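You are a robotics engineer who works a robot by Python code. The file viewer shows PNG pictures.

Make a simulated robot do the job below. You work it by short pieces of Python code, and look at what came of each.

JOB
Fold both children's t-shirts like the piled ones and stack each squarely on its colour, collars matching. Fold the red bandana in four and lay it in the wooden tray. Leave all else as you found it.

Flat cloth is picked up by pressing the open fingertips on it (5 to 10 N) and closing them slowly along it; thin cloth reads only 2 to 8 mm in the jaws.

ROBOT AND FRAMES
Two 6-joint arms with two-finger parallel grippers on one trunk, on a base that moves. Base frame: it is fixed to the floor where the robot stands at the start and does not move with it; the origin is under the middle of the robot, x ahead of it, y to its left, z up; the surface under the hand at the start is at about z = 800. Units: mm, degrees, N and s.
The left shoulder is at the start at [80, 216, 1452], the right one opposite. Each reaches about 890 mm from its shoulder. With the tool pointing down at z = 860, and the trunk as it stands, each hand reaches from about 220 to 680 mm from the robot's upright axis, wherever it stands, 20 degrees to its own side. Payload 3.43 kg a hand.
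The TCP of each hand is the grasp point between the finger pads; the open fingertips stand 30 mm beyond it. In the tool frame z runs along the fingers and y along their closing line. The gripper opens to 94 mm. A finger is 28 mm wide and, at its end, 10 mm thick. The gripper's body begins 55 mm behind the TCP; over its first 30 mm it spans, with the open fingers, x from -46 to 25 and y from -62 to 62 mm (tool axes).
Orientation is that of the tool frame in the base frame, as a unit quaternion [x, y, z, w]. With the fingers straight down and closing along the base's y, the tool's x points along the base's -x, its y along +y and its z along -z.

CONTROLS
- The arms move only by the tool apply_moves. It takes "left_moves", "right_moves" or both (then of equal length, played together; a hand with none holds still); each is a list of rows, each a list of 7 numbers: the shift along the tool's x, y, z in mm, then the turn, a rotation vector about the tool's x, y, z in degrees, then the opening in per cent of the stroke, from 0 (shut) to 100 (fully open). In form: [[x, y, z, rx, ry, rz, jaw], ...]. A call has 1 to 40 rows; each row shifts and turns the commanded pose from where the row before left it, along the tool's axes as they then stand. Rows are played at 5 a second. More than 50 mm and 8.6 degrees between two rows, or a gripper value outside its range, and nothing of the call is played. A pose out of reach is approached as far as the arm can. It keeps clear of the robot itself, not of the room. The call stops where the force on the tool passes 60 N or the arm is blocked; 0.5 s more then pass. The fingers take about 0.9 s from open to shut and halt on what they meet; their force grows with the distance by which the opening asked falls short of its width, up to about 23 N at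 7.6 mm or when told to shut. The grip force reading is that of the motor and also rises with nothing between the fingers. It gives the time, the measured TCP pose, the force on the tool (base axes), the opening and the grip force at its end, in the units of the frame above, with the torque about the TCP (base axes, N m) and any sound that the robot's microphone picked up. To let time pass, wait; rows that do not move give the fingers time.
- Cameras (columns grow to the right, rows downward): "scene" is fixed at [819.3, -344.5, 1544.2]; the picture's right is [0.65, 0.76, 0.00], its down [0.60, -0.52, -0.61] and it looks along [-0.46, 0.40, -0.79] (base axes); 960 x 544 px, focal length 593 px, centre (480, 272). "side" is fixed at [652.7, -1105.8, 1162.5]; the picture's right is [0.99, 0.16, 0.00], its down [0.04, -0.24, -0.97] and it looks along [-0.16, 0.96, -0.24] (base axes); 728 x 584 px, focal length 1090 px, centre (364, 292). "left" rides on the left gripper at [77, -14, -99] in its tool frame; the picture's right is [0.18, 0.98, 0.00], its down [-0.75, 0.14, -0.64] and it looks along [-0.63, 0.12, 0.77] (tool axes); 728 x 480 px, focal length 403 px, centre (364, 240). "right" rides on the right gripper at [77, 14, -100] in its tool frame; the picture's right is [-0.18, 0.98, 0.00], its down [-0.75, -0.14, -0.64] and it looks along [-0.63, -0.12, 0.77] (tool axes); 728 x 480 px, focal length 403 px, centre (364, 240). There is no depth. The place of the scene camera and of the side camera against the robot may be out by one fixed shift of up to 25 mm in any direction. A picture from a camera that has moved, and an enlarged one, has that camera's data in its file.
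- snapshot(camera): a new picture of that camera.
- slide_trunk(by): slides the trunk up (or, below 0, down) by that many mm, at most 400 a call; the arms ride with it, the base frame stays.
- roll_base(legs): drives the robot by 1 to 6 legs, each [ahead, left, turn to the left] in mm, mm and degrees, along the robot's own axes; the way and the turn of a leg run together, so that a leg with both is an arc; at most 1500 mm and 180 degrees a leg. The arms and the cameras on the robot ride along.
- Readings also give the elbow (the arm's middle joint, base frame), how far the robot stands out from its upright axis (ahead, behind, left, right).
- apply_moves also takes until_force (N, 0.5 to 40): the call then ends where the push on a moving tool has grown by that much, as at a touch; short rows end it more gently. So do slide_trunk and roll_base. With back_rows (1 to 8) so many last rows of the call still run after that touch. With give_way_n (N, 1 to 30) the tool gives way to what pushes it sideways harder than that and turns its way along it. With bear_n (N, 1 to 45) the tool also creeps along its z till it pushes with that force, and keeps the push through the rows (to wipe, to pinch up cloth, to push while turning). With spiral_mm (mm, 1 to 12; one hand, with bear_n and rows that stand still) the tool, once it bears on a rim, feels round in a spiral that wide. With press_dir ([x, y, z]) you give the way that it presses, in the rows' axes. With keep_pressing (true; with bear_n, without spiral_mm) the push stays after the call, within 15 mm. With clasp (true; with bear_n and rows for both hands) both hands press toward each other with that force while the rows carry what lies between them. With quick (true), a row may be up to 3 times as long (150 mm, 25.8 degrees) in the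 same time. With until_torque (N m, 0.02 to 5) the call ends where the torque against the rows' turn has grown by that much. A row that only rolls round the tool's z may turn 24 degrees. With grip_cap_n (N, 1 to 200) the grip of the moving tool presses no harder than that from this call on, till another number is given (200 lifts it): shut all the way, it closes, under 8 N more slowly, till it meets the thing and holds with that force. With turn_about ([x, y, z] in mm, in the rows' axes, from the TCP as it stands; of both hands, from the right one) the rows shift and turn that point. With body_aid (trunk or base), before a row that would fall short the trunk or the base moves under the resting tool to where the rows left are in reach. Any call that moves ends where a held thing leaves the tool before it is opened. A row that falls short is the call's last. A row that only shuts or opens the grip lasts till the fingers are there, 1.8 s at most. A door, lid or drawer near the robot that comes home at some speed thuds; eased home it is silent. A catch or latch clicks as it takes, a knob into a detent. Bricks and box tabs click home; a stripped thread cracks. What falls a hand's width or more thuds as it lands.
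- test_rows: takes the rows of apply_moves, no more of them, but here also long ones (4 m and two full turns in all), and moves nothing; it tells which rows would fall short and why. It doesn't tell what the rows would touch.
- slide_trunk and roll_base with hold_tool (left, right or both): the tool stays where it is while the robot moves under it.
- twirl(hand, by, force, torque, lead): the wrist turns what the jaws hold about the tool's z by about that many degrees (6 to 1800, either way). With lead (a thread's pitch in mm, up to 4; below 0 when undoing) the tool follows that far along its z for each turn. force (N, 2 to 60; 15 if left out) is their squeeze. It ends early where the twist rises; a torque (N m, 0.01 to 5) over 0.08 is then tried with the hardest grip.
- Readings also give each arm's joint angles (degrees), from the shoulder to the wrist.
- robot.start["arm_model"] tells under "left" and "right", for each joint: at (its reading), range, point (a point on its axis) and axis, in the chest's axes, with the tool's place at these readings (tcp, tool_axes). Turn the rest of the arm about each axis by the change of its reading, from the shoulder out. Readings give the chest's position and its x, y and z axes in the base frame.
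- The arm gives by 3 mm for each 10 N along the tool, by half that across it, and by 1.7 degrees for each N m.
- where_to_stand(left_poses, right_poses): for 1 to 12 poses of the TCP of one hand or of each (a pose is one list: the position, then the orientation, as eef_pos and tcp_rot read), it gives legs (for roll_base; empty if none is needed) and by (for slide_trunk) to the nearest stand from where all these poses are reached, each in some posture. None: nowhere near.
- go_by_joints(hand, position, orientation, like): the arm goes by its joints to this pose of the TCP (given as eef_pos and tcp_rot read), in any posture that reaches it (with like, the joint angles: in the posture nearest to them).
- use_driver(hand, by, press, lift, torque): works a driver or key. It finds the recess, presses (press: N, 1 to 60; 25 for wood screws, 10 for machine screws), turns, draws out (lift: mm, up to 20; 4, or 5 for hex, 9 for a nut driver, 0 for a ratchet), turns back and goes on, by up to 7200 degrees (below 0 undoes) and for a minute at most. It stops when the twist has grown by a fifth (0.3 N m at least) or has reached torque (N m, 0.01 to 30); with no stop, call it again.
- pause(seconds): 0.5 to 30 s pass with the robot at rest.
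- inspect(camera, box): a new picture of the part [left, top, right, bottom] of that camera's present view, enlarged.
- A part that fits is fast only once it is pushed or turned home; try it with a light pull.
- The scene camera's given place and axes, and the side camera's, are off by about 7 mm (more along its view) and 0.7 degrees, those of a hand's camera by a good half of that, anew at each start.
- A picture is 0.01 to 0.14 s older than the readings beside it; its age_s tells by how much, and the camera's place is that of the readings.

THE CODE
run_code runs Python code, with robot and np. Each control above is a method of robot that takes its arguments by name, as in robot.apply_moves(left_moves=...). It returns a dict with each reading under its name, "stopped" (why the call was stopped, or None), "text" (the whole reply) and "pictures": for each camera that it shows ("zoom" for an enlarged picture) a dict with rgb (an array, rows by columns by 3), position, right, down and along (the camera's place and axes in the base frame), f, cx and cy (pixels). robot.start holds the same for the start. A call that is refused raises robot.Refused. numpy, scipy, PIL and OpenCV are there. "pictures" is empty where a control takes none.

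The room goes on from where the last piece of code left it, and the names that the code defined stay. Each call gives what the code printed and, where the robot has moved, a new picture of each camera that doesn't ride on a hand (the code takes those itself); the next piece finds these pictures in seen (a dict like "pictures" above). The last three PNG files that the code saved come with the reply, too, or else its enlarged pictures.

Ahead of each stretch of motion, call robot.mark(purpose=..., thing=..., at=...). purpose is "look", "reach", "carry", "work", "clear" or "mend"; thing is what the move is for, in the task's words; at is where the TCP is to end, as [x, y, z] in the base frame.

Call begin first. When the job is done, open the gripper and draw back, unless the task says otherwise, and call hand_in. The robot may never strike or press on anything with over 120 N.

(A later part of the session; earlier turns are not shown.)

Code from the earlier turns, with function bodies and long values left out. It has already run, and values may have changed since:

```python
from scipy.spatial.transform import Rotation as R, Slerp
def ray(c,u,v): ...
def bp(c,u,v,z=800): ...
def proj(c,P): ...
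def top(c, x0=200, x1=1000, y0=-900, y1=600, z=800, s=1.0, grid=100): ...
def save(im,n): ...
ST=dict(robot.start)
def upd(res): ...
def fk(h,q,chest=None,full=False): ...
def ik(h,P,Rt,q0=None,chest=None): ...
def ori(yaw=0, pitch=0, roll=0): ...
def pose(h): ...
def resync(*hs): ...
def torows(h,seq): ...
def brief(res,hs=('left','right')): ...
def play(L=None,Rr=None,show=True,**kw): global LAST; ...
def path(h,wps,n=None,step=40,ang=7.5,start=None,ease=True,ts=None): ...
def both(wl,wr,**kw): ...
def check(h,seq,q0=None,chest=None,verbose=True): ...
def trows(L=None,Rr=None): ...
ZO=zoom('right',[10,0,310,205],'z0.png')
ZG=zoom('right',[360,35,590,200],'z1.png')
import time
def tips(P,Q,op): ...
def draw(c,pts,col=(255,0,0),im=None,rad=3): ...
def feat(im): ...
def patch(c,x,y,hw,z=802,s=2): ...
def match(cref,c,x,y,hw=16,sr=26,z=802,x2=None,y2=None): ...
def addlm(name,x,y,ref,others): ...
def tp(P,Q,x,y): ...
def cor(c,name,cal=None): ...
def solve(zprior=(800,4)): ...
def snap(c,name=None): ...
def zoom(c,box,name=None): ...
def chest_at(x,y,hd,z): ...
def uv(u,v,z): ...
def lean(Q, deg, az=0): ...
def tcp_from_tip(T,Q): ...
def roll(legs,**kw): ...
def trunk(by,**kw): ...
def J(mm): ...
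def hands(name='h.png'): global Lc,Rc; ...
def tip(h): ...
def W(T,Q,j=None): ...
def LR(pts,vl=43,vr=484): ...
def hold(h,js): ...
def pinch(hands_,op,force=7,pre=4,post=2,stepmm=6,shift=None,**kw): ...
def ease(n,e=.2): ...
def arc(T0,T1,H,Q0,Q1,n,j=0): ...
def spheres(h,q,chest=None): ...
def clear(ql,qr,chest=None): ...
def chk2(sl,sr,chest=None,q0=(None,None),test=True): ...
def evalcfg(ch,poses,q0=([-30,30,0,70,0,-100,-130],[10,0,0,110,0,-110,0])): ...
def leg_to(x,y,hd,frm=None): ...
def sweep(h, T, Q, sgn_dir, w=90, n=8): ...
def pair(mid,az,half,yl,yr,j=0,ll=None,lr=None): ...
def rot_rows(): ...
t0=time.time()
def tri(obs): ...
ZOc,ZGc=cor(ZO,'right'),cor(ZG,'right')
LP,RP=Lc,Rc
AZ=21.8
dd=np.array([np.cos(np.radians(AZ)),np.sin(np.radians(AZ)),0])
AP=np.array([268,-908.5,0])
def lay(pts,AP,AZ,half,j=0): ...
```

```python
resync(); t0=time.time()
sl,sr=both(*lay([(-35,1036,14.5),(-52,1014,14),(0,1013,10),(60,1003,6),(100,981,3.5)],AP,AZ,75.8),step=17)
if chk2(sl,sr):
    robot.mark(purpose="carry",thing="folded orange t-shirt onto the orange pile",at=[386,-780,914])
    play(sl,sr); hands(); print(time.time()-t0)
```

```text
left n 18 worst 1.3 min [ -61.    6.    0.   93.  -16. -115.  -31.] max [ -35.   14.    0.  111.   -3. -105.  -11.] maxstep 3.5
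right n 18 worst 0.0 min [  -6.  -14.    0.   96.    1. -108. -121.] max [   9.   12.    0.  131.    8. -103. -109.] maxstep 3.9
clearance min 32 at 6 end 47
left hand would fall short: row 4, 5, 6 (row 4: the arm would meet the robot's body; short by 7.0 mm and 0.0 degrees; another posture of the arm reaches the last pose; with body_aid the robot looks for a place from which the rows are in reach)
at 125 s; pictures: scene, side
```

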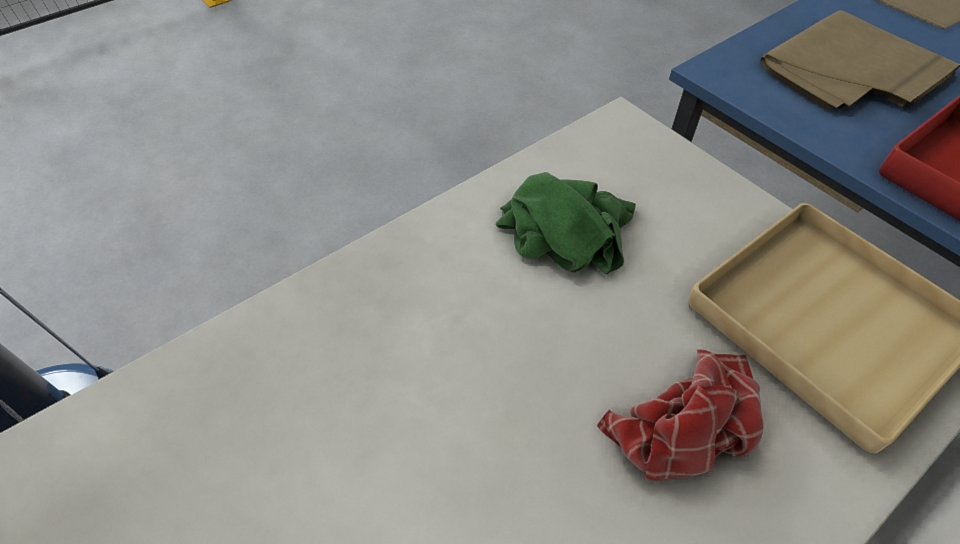

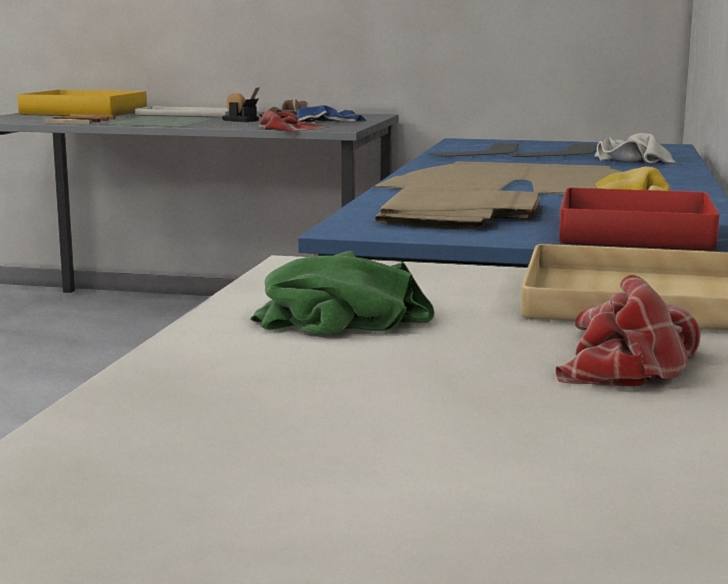

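```python
t0=time.time()
robot.mark(purpose="carry",thing="folded orange t-shirt onto the orange pile",at=[386,-780,914])
x,y,hd=ST['robot x, y, heading']
roll([leg_to(x-42,y-22,hd)]); print(tip('left'),tip('right'))
sl,sr=both(*lay([(-45,1031,14),(-50,1014,13),(0,1013,9),(60,1003,5),(100,981,3)],AP,AZ,75.8),step=17)
if chk2(sl,sr):
    play(sl,sr); hands(); print(time.time()-t0)
```

```text
None [-160.1, -776.9, -2.5] [-164.2, -775.6, 1502.1]
[ 212.4854869  -847.70766688 1042.53467795] [ 267.04770123 -989.24735091 1041.92196859]
left n 15 worst 0.0 min [ -53.    6.    0.   87.  -15. -114.  -37.] max [ -29.   18.    0.  110.   -2. -103.  -18.] maxstep 3.2
right n 15 worst 0.0 min [  -8.   -7.    0.   84.    1. -108. -114.] max [   2.   20.    0.  125.    6. -101. -106.] maxstep 4.2
clearance min 42 at 2 end 48
every row is in reach
t 130.8 stopped: None
  left [ 334.6 -800.2 1008.6] z-ax [ 0.05  0.02 -1.  ] y-ax [0.93 0.37 0.06] F [0.5, -0.7, -1.4] open 10.2 grip 16.2 q [-29.2, 17.7, 0.0, 87.1, -2.6, -102.8, -37.0] err [ 3.4  1.4 -2.4]
  right [ 390.8 -940.7 1009.4] z-ax [ 0.04  0.02 -1.  ] y-ax [-0.93 -0.37 -0.05] F [-2.2, 0.9, -0.5] open 7.4 grip 20.9 q [-8.3, 19.4, 0.0, 84.8, 0.8, -101.6, -105.6] err [ 3.3  1.6 -1.6]
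63.139161348342896
at 131 s; pictures: scene, side, h.png
```

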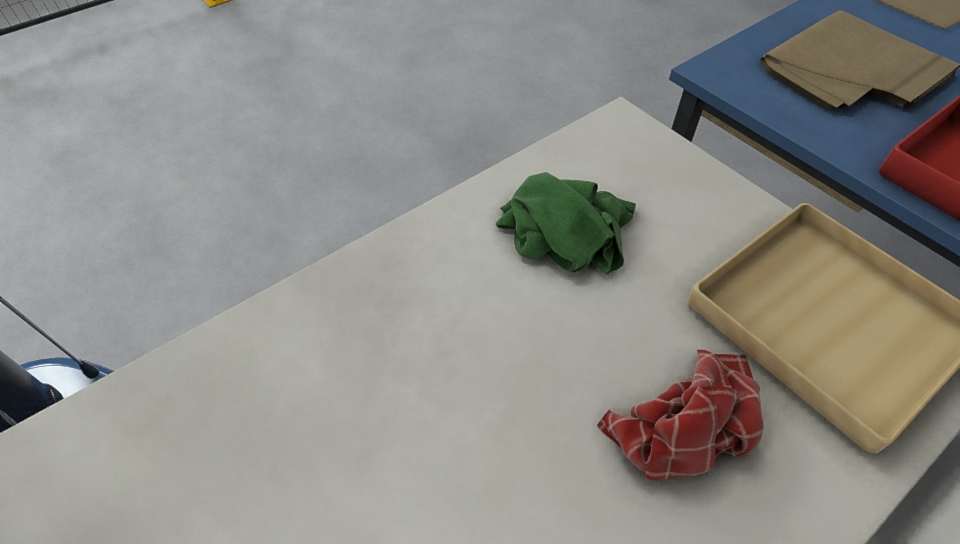

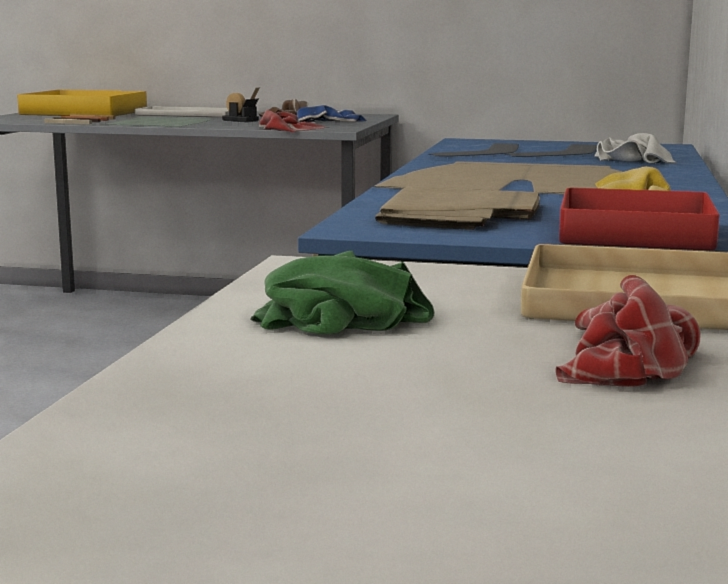

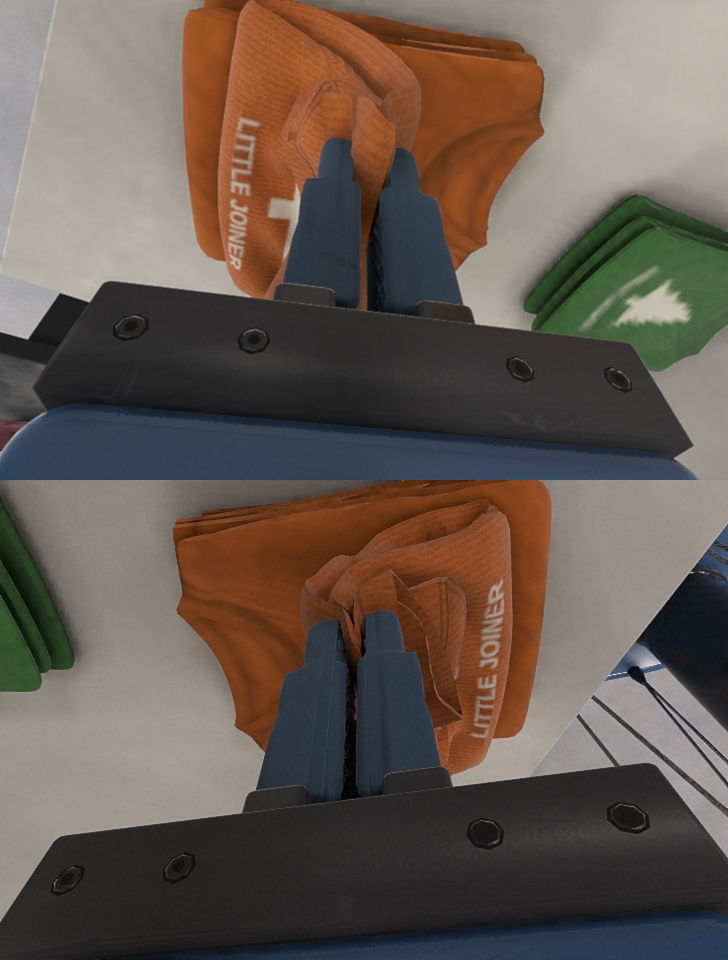

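```python
nn=np.array([-dd[1],dd[0],0])
def st(P): P=np.array(P)-AP; return np.round([P@dd,P@nn,P[2]],0)
for c,pts in((Lc,[(238,20),(222,120),(220,200),(228,275)]),(Rc,[(506,35),(510,100),(500,200),(485,270)])):
    print([st(bp(c,u,v,872)) for u,v in pts])
print('pile',st(bp(Lc,186,20,855)),st(bp(Lc,198,245,855)),st(bp(Rc,550,15,855)),st(bp(Rc,522,245,855)))
print('text L',tri([(Lc,(251,121)),(Rc,(478,257))]),'text R',tri([(Lc,(235,268)),(Rc,(494,103))]))
print(st(tri([(Lc,(251,121)),(Rc,(478,257))])[0]),st(tri([(Lc,(235,268)),(Rc,(494,103))])[0]))
def topst(c,z,s=2.0,AP_=None,AZ_=None,rng=(-60,320,-170,170)):
    AP_=AP if AP_ is None else AP_; AZ_=AZ if AZ_ is None else AZ_
    Rz=R.from_euler('z',-AZ_,degrees=True); o=dict(c)
    o['position']=Rz.apply(c['position']-AP_)
    for k in('right','down','along'): o[k]=Rz.apply(c[k])
    return top(o,*rng,z=z,s=s,grid=50)
save(np.hstack([topst(Lc,865),topst(Rc,865)]),'t.png')
```

```text
[array([ 41.,  93., 872.]), array([ 31.,  37., 872.]), array([ 28., -22., 872.]), array([ 31., -96., 872.])]
[array([ 28., -80., 872.]), array([ 25., -44., 872.]), array([ 28.,  26., 872.]), array([ 38.,  93., 872.])]
pile [ 11.  84. 855.] [  5. -82. 855.] [  2. -80. 855.] [  6.  86. 855.]
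text L (array([ 295.3, -842.2,  898.7]), array([2.2, 2.2])) text R (array([ 327.4, -946.6,  901.9]), array([1.4, 1.4]))
[ 50.  51. 899.] [ 41. -57. 902.]
at 131 s; pictures: t.png
```

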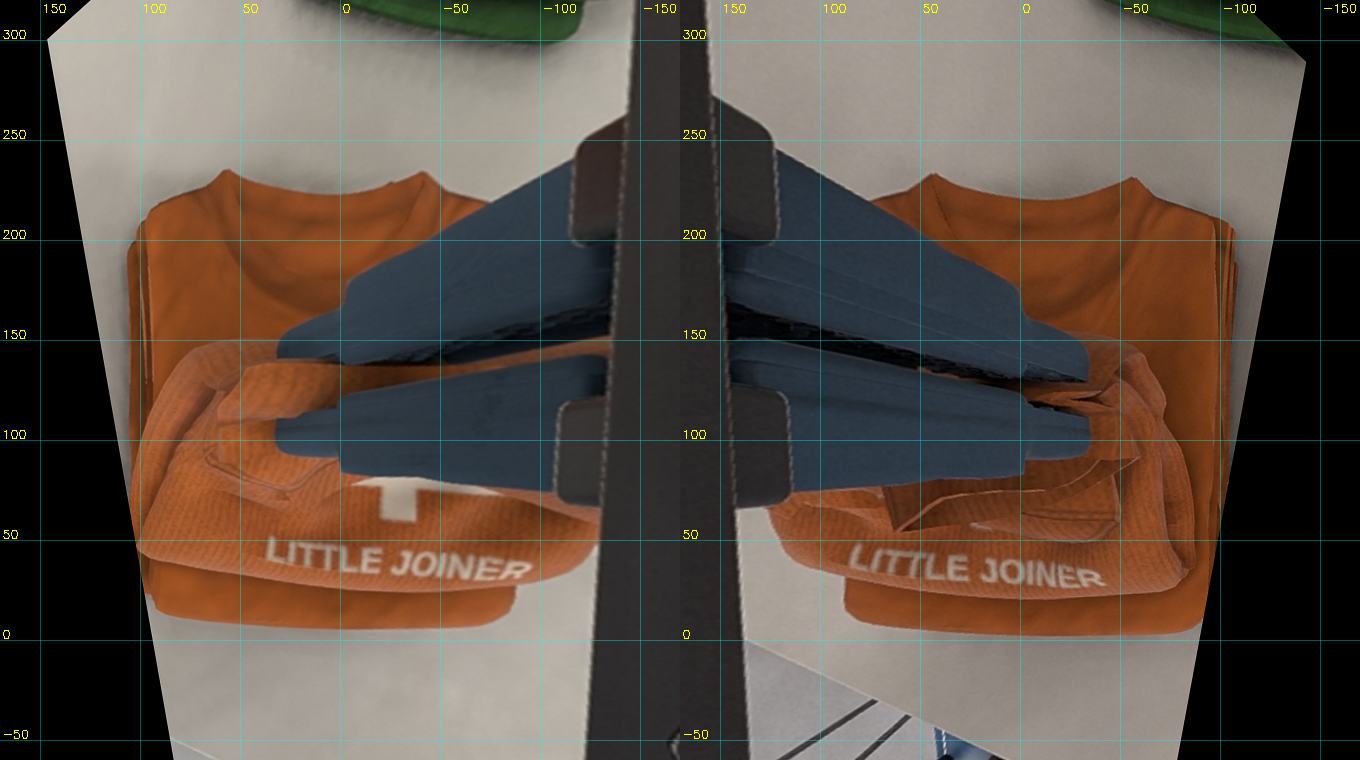

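```python
resync(); t0=time.time()
sl,sr=both(*lay([(85,1015,5),(55,1034,8),(30,1034,10)],AP,AZ,75.8),step=15)
if chk2(sl,sr):
    robot.mark(purpose="mend",thing="folded orange t-shirt: shift the fold to the pile's edge",at=[float(x) for x in sl[-1][0]])
    play(sl,sr); hands(); print(time.time()-t0)
    save(np.hstack([topst(Lc,875),topst(Rc,875)]),'t.png')
```

```text
left n 8 worst 0.0 min [ -41.   12.    0.   88.  -10. -112.  -37.] max [ -29.   18.    0.  105.   -3. -104.  -29.] maxstep 3.2
right n 8 worst 0.0 min [  -8.    7.    0.   86.    1. -110. -109.] max [  -4.   19.    0.  112.    4. -102. -106.] maxstep 4.8
clearance min 47 at 7 end 47
every row is in reach
t 133.3 stopped: None
  left [ 263.3 -827.8 1064.7] z-ax [ 0.16  0.06 -0.99] y-ax [0.92 0.36 0.17] F [1.1, -2.1, -1.4] open 10.2 grip 16.0 q [-40.4, 11.9, 0.0, 105.3, -9.4, -112.6, -29.4] err [0.4 1.1 1.2]
  right [ 318.9 -969.8 1063.4] z-ax [ 0.16  0.07 -0.99] y-ax [-0.91 -0.37 -0.17] F [-1.4, 0.7, 0.3] open 7.4 grip 21.6 q [-3.8, 6.6, 0.0, 112.0, 3.8, -109.3, -109.4] err [-0.3 -0.1 -0.1]
24.568790912628174
at 133 s; pictures: scene, side, h.png, t.png
```

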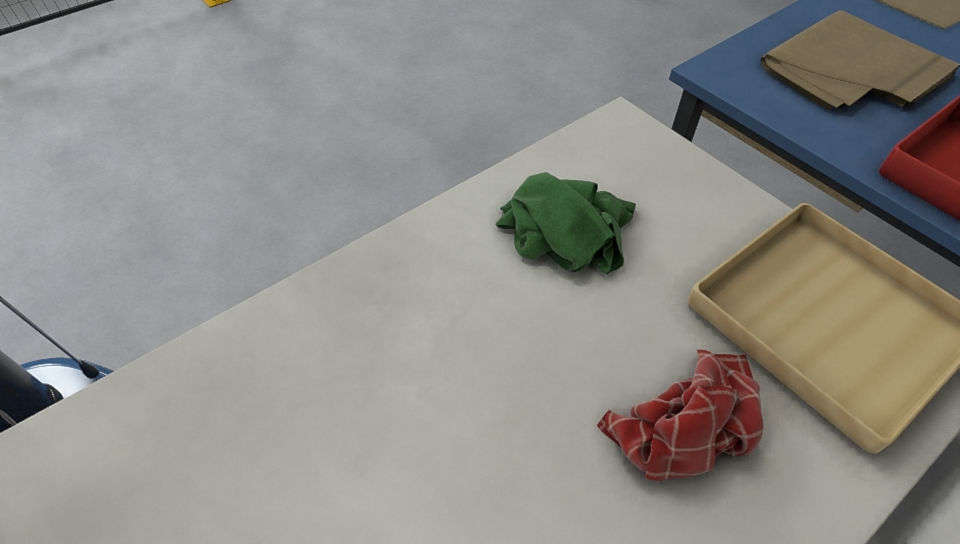

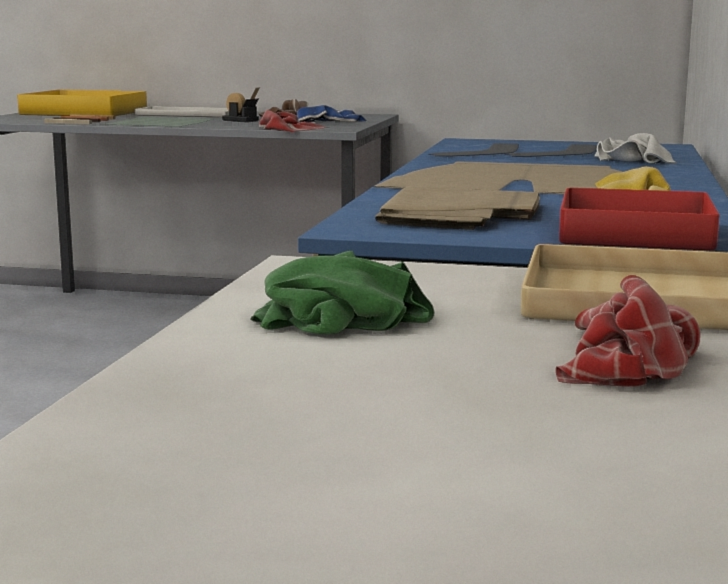

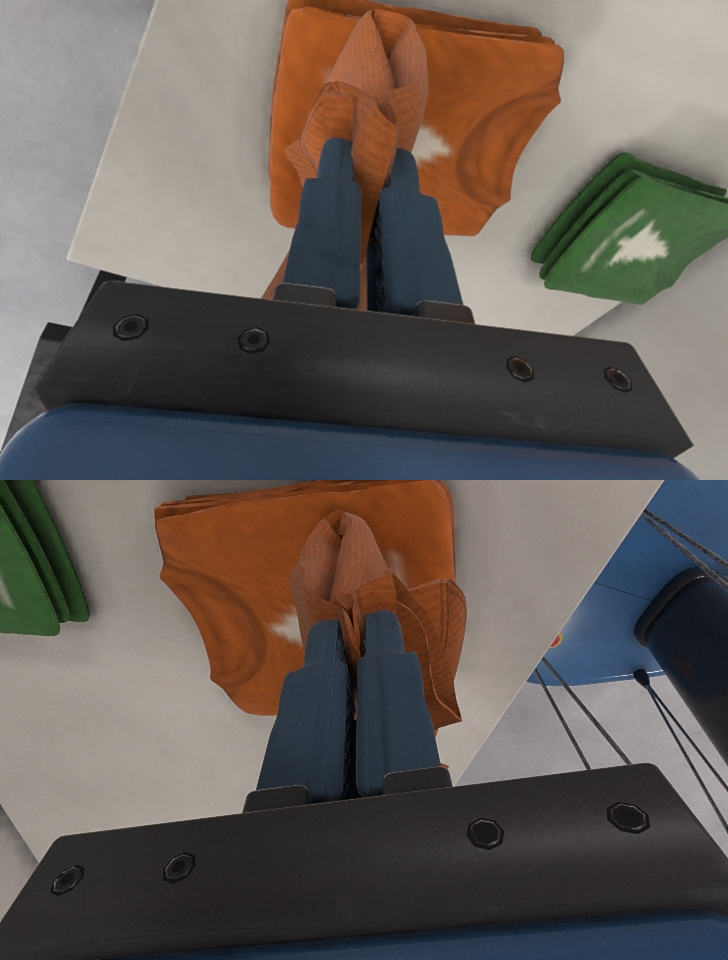

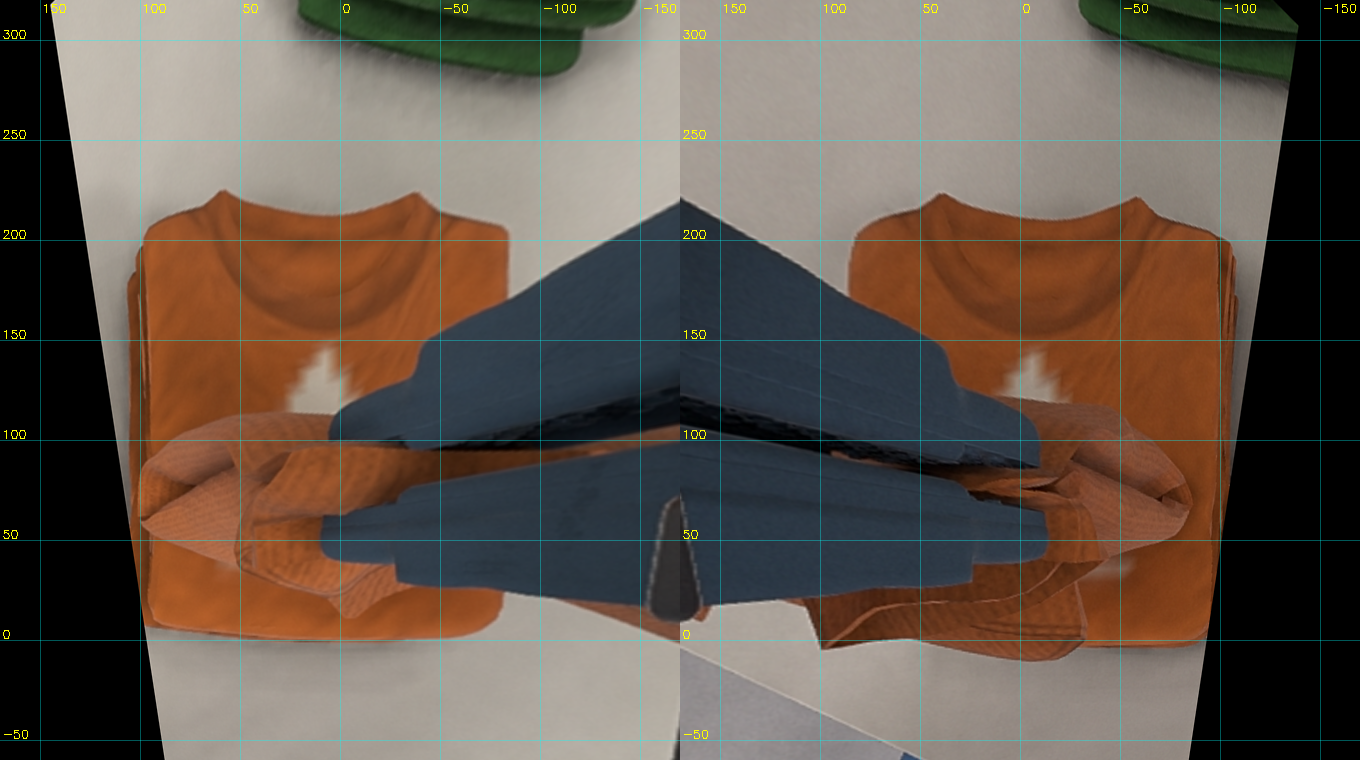

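```python
resync(); t0=time.time()
sl,sr=both(*lay([(-45,1033,13.5),(-56,1008,12.5),(0,1003,8),(55,991,4),(100,964,1),(132,928,0)],AP,AZ,75.8),step=18)
if chk2(sl,sr):
    robot.mark(purpose="carry",thing="folded orange t-shirt onto the orange pile",at=[386,-780,914])
    play(sl,sr); hands(); print(time.time()-t0)
    save(np.hstack([topst(Lc,870),topst(Rc,870)]),'t.png')
```

```text
left n 22 worst 0.0 min [ -54.    6.    0.   72.  -14. -114.  -40.] max [-25.  22.   0. 110.   0. -94. -17.] maxstep 3.9
right n 22 worst 0.0 min [  -9.   -8.    0.   65.    0. -109. -115.] max [   3.   26.    0.  125.    6.  -91. -105.] maxstep 5.2
clearance min 40 at 6 end 48
every row is in reach
t 139.4 stopped: None
  left [ 362.  -788.9  957.7] z-ax [ 0.  0. -1.] y-ax [0.93 0.38 0.  ] F [0.5, -1.7, 0.1] open 10.2 grip 15.8 q [-25.3, 21.7, 0.0, 72.1, 0.0, -93.7, -40.0] err [-0.4  0.2 -0.3]
  right [ 419.4 -929.9  958.3] z-ax [ 0. -0. -1.] y-ax [-0.93 -0.37 -0.  ] F [-1.5, 0.7, -0.1] open 7.4 grip 21.6 q [-9.5, 26.1, 0.0, 65.3, -0.1, -91.2, -104.8] err [ 0.7 -0.   0.3]
66.10321736335754
at 140 s; pictures: scene, side, h.png, t.png
```

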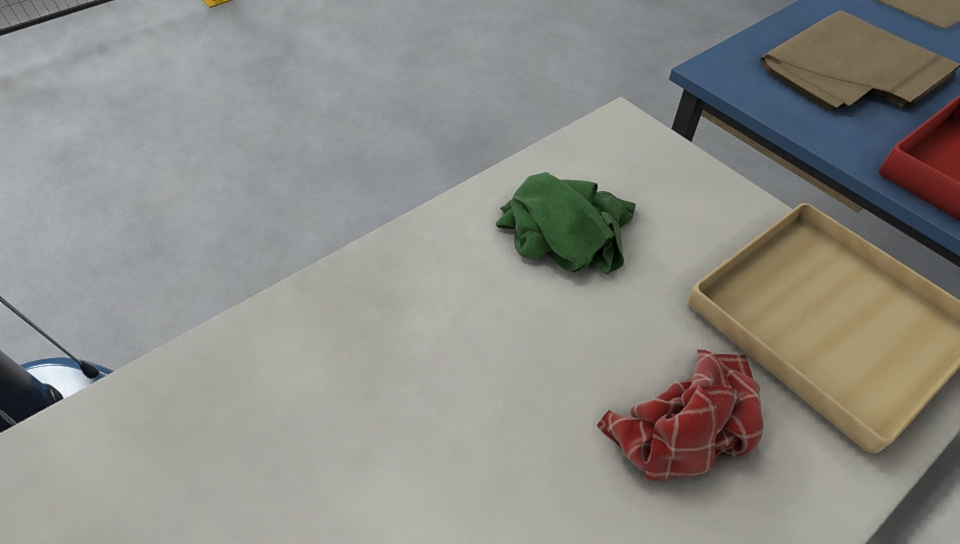

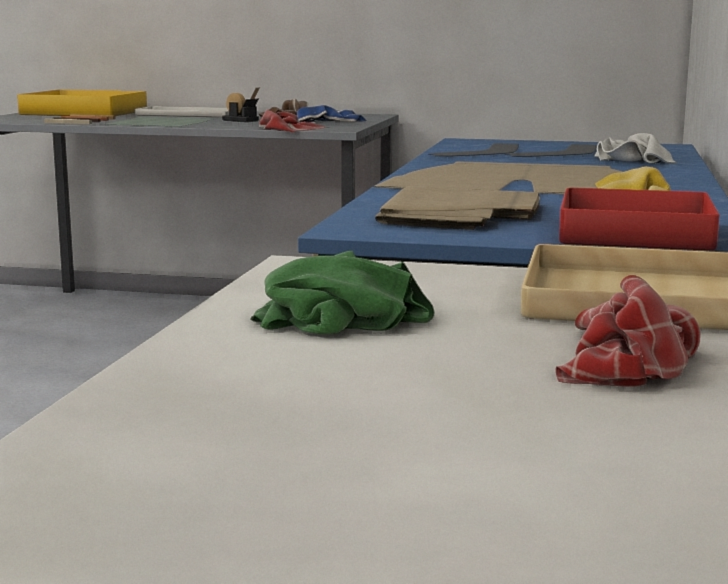

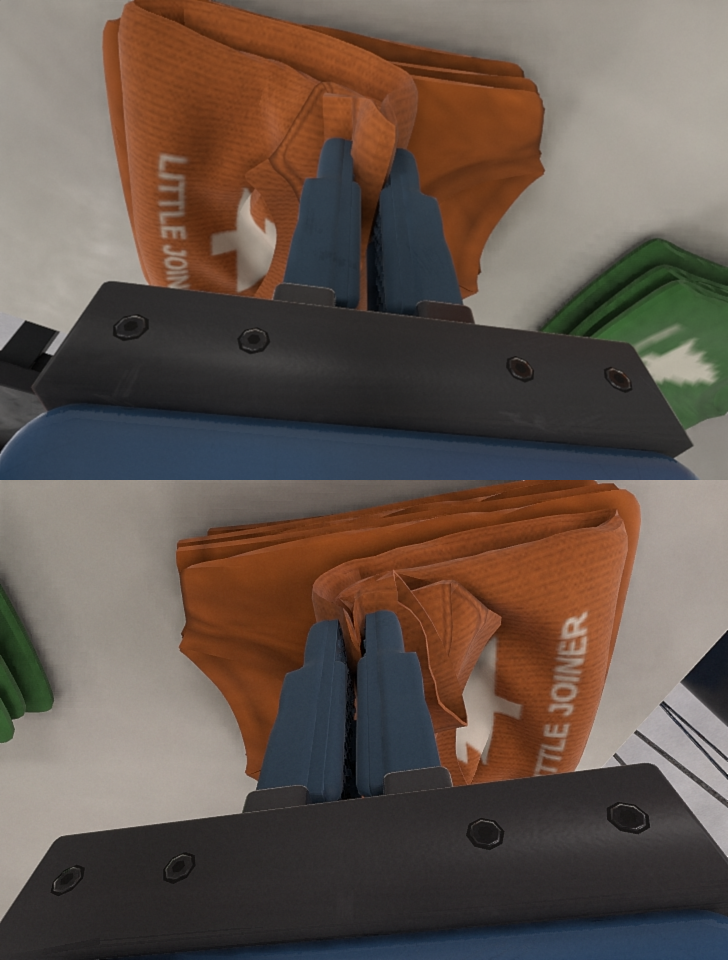

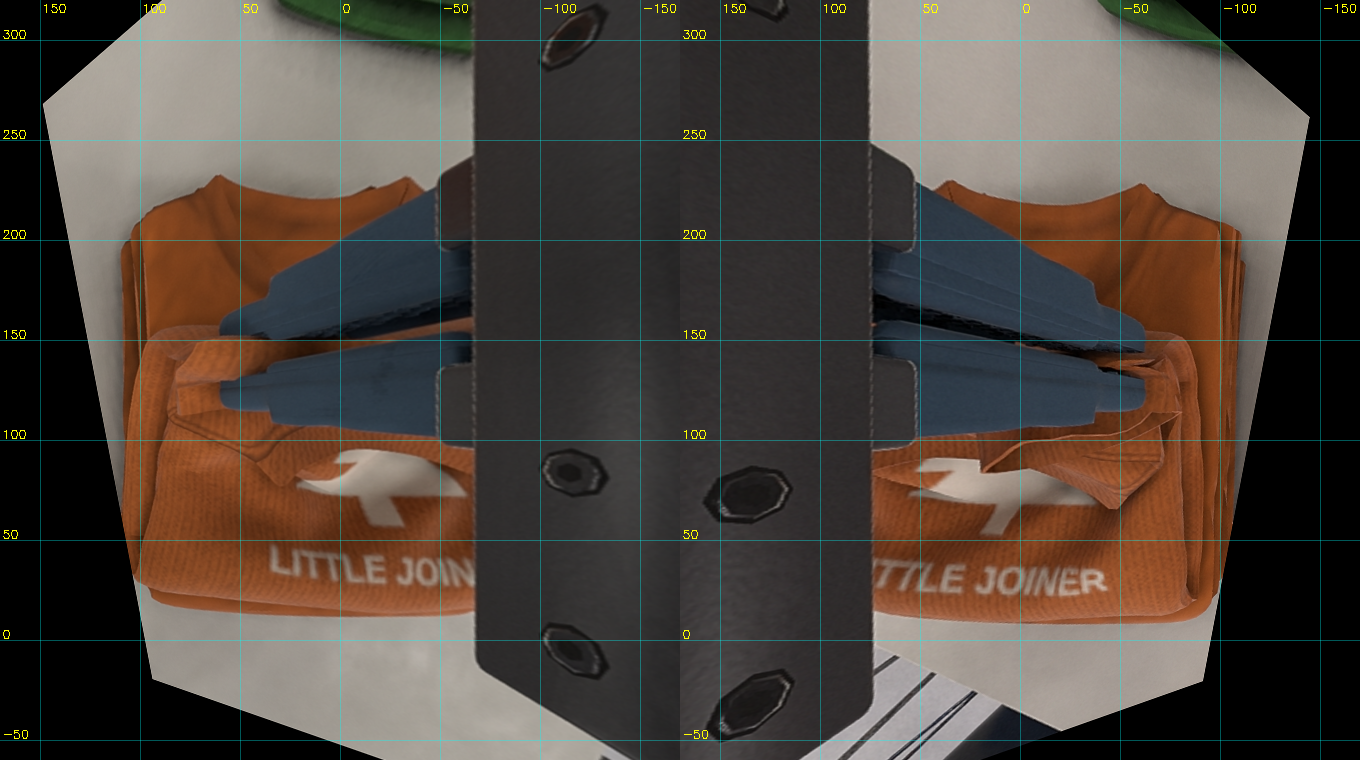

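```python
resync(); t0=time.time()
print(st(bp(Lc,172,158,885)),st(bp(Rc,577,135,885)))
sl,sr=both(*lay([(150,903,0),(157,886,-2)],AP,AZ,75.8),step=14)
if chk2(sl,sr):
    play(sl,sr); hands(); print(time.time()-t0)
    save(np.hstack([topst(Lc,875),topst(Rc,875)]),'t.png')
```

```text
[ 47.  43. 885.] [ 36. -51. 885.]
left n 4 worst 0.0 min [-25.  23.   0.  55.  -0. -92. -43.] max [-22.  28.   0.  70.   1. -84. -40.] maxstep 6.0
right n 4 worst 0.0 min [ -10.   27.    0.   40.   -0.  -89. -105.] max [ -10.   36.    0.   62.   -0.  -78. -104.] maxstep 9.0
clearance min 47 at 0 end 48
every row is in reach
t 142.1 stopped: None
  left [ 387.4 -779.2  918.4] z-ax [-0.03 -0.01 -1.  ] y-ax [ 0.93  0.37 -0.04] F [2.6, -0.6, 5.9] open 10.9 grip 17.2 q [-22.4, 27.8, 0.0, 55.1, 1.5, -84.4, -43.6] err [0.8 0.2 2.4]
  right [ 442.1 -919.8  917. ] z-ax [-0.03 -0.01 -1.  ] y-ax [-0.93 -0.37  0.03] F [-0.1, -0.3, 2.3] open 7.4 grip 21.2 q [-10.3, 35.6, 0.0, 41.5, -0.3, -78.6, -103.8] err [-0.8  0.4  1. ]
35.649014472961426
at 142 s; pictures: scene, side, h.png, t.png
```

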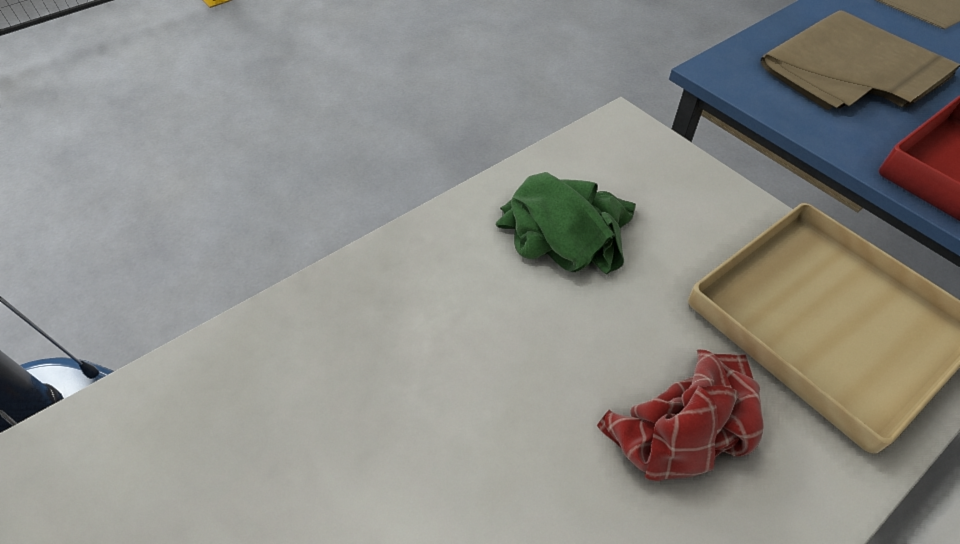

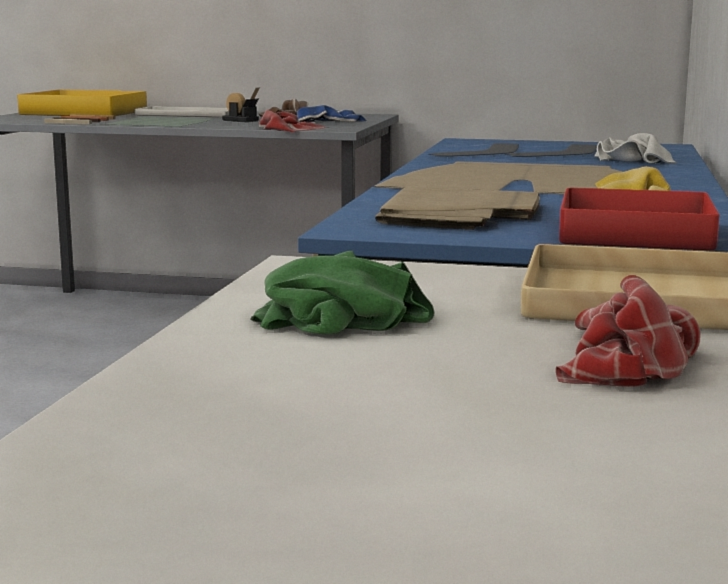

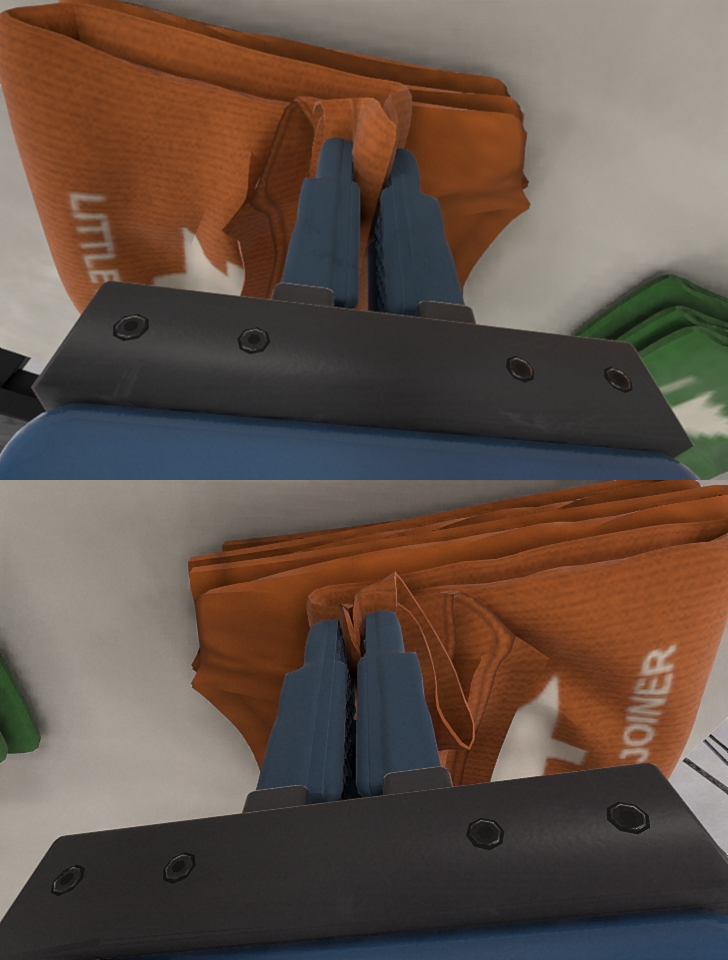

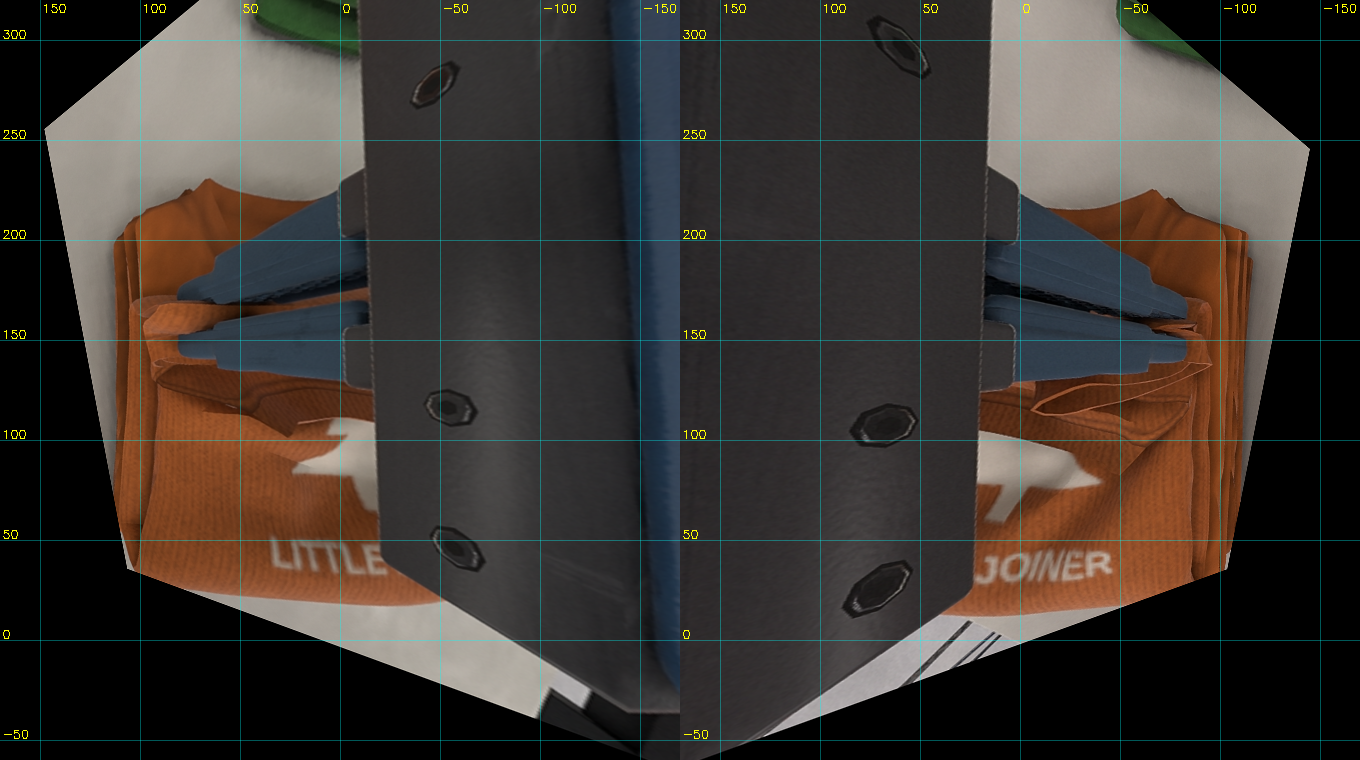

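```python
resync(); t0=time.time()
robot.mark(purpose="clear",thing="folded orange t-shirt",at=[320,-805,975])
def lay2(pts,AP_=None,AZ_=None,half=75.8):
    wl,wr=[],[]
    for s,z,pt,j in pts:
        a,b=lay([(s,z,pt)],AP if AP_ is None else AP_,AZ if AZ_ is None else AZ_,half,j); wl+=a;wr+=b
    return wl,wr
sl,sr=lay2([(158,893,-2,0),(158,895,-2,J(34)),(158,895,-2,J(34)),(159,903,-2,J(36)),(160,918,-1,J(36)),(156,935,0,J(36)),(140,948,1,J(30)),(115,952,2,J(20)),(95,950,3,J(14)),(85,946,3,0)])
if chk2(sl,sr):
    play(sl,sr); hands(); print(time.time()-t0)
    save(np.hstack([topst(Lc,885),topst(Rc,885)]),'t.png')
```

```text
left n 10 worst 0.0 min [-31.  16.   0.  56.  -2. -98. -43.] max [-22.  28.   0.  84.   1. -85. -35.] maxstep 6.3
right n 10 worst 0.0 min [ -10.   16.    0.   42.   -0.  -97. -107.] max [  -8.   36.    0.   83.    1.  -80. -104.] maxstep 9.2
clearance min 48 at 4 end 48
every row is in reach
t 145.1 stopped: None
  left [ 316.8 -807.7  973.3] z-ax [ 0.04  0.02 -1.  ] y-ax [0.93 0.37 0.05] F [0.2, 0.3, -1.0] open 0.0 grip 17.6 q [-31.2, 15.7, 0.0, 83.6, -2.5, -98.0, -34.8] err [-0.5 -0.6 -2.7]
  right [ 374.9 -948.   975.2] z-ax [ 0.04  0.02 -1.  ] y-ax [-0.93 -0.37 -0.05] F [-1.3, 0.0, 0.1] open 0.0 grip 17.8 q [-7.5, 16.3, 0.0, 83.2, 1.1, -97.0, -107.0] err [ 1.3 -0.1 -0.8]
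31.298508167266846
at 145 s; pictures: scene, side, h.png, t.png
```

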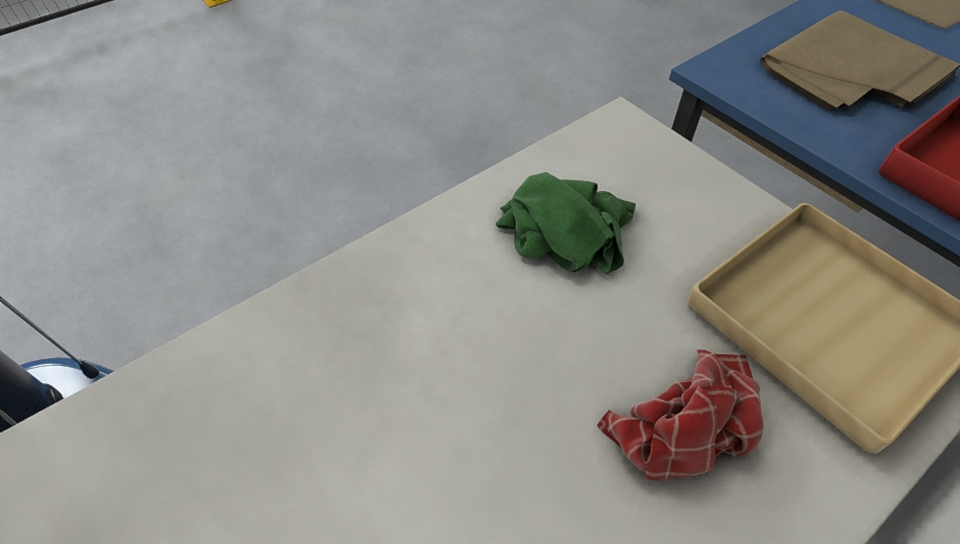

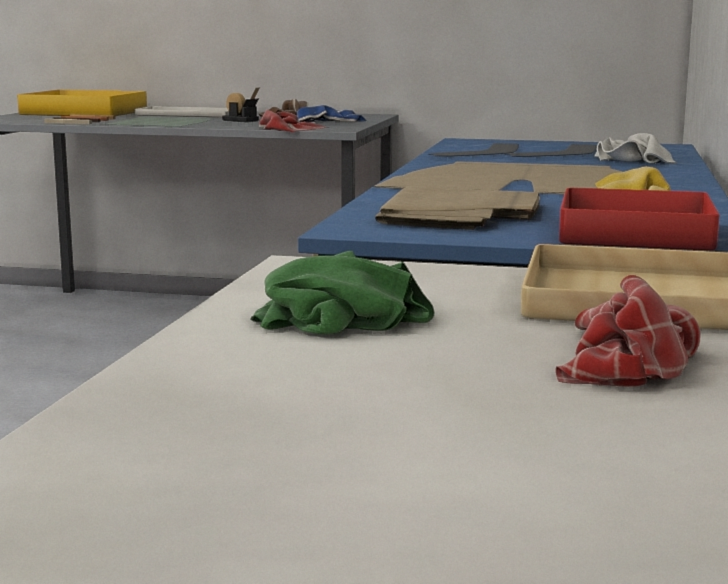

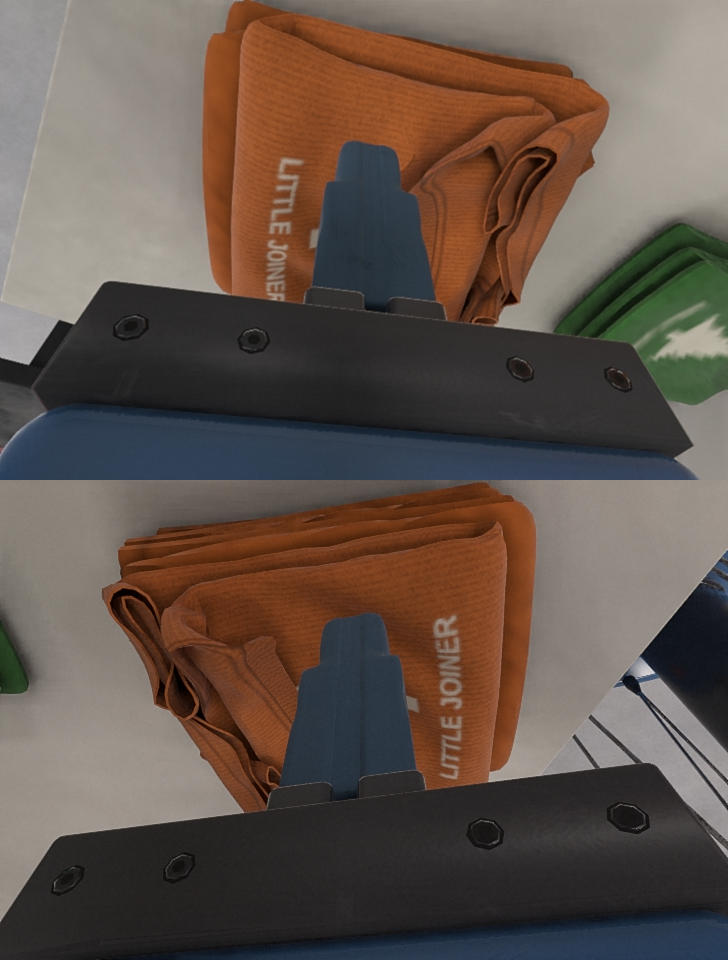

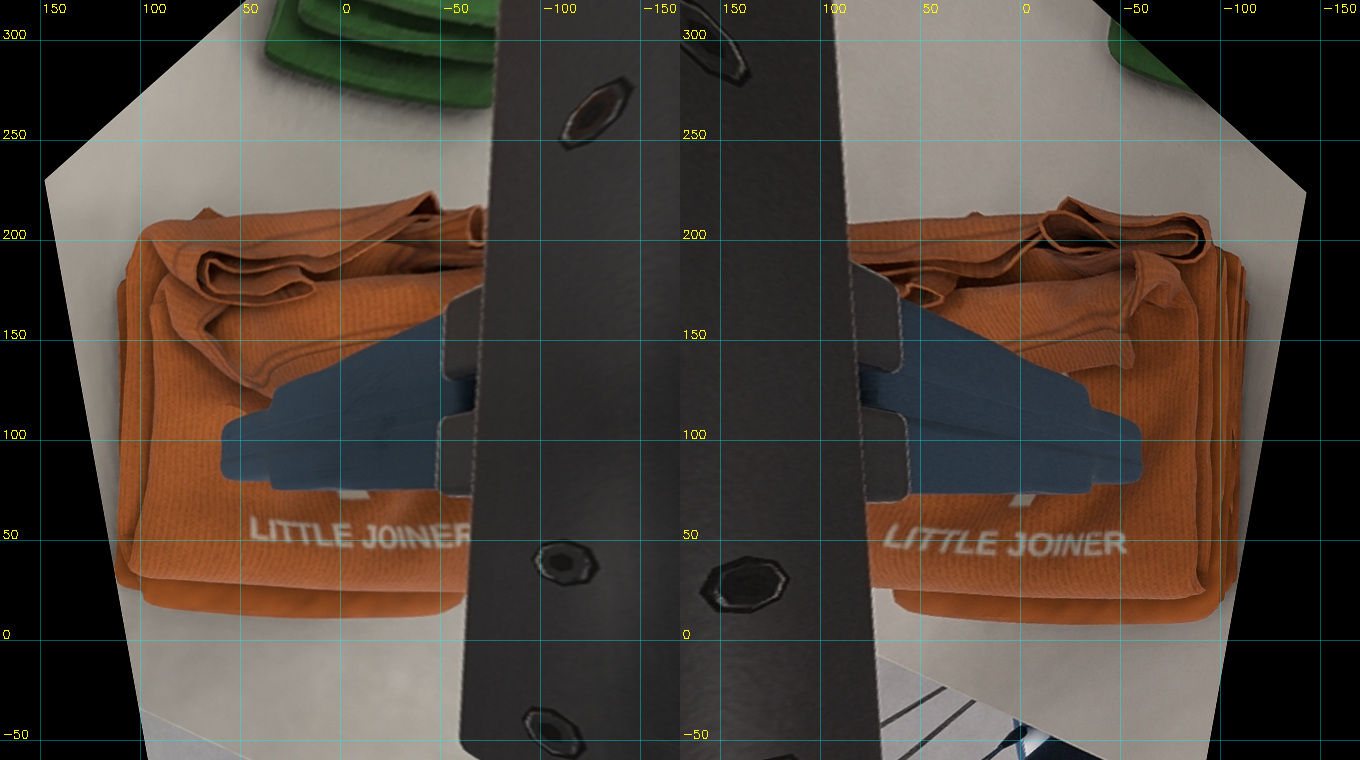

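```python
resync(); t0=time.time()
robot.mark(purpose="work",thing="folded orange t-shirt: turn the collar out flat",at=[390,-785,905])
trunk(-50)
def tipW(s,t,z,Q,j,AP_=None,AZ_=None):
    A=AP if AP_ is None else AP_; az=np.radians(AZ if AZ_ is None else AZ_)
    return W(A+np.array([np.cos(az),np.sin(az),0])*s+np.array([-np.sin(az),np.cos(az),0])*t+[0,0,z],Q,j)
ql,qr=lean(ori(AZ-90),4,AZ),lean(ori(AZ+90),4,AZ)
Tl=AP+dd*116+nn*71+[0,0,873];Tr=AP+dd*116-nn*71+[0,0,873]
al,ar=both([W(Tl+[0,0,16]-dd*6,ql,0),W(Tl,ql,0)],[W(Tr+[0,0,16]-dd*6,qr,0),W(Tr,qr,0)],step=11)
sl=al+sweep('left',Tl,ql,dd,w=92);sr=ar+sweep('right',Tr,qr,dd,w=92)
if chk2(sl,sr):
    play(sl,sr); hands(); print(time.time()-t0)
    save(np.hstack([topst(Lc,878),topst(Rc,878)]),'t.png')
```

```text
None [-158.7, -772.4, 1451.9] [317.3, -807.2, 923.7] [374.9, -948.2, 925.8]
left n 14 worst 0.0 min [-31.  16.   0.  68.  -3. -98. -41.] max [-24.  24.   0.  83.  -3. -89. -35.] maxstep 2.5
right n 14 worst 0.0 min [ -10.   17.    0.   61.    1.  -96. -107.] max [  -8.   29.    0.   82.    1.  -85. -104.] maxstep 2.9
clearance min 38 at 3 end 38
every row is in reach
t 150.2 stopped: None
  left [ 389.4 -783.1  906.6] z-ax [ 0.06  0.02 -1.  ] y-ax [0.93 0.37 0.06] F [-1.6, -0.7, 2.8] open 92.2 grip 0.0 q [-24.3, 24.0, 0.0, 68.3, -2.5, -89.5, -41.2] err [-0.6  0.1  0.5]
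  right [ 442.1 -915.2  906.1] z-ax [ 0.06  0.02 -1.  ] y-ax [-0.93 -0.37 -0.07] F [-1.5, -1.3, -0.3] open 91.8 grip 0.1 q [-10.5, 28.5, 0.0, 60.8, 0.7, -85.6, -103.7] err [-0.6 -0.1 -0. ]
60.89108991622925
at 150 s; pictures: scene, side, h.png, t.png
```

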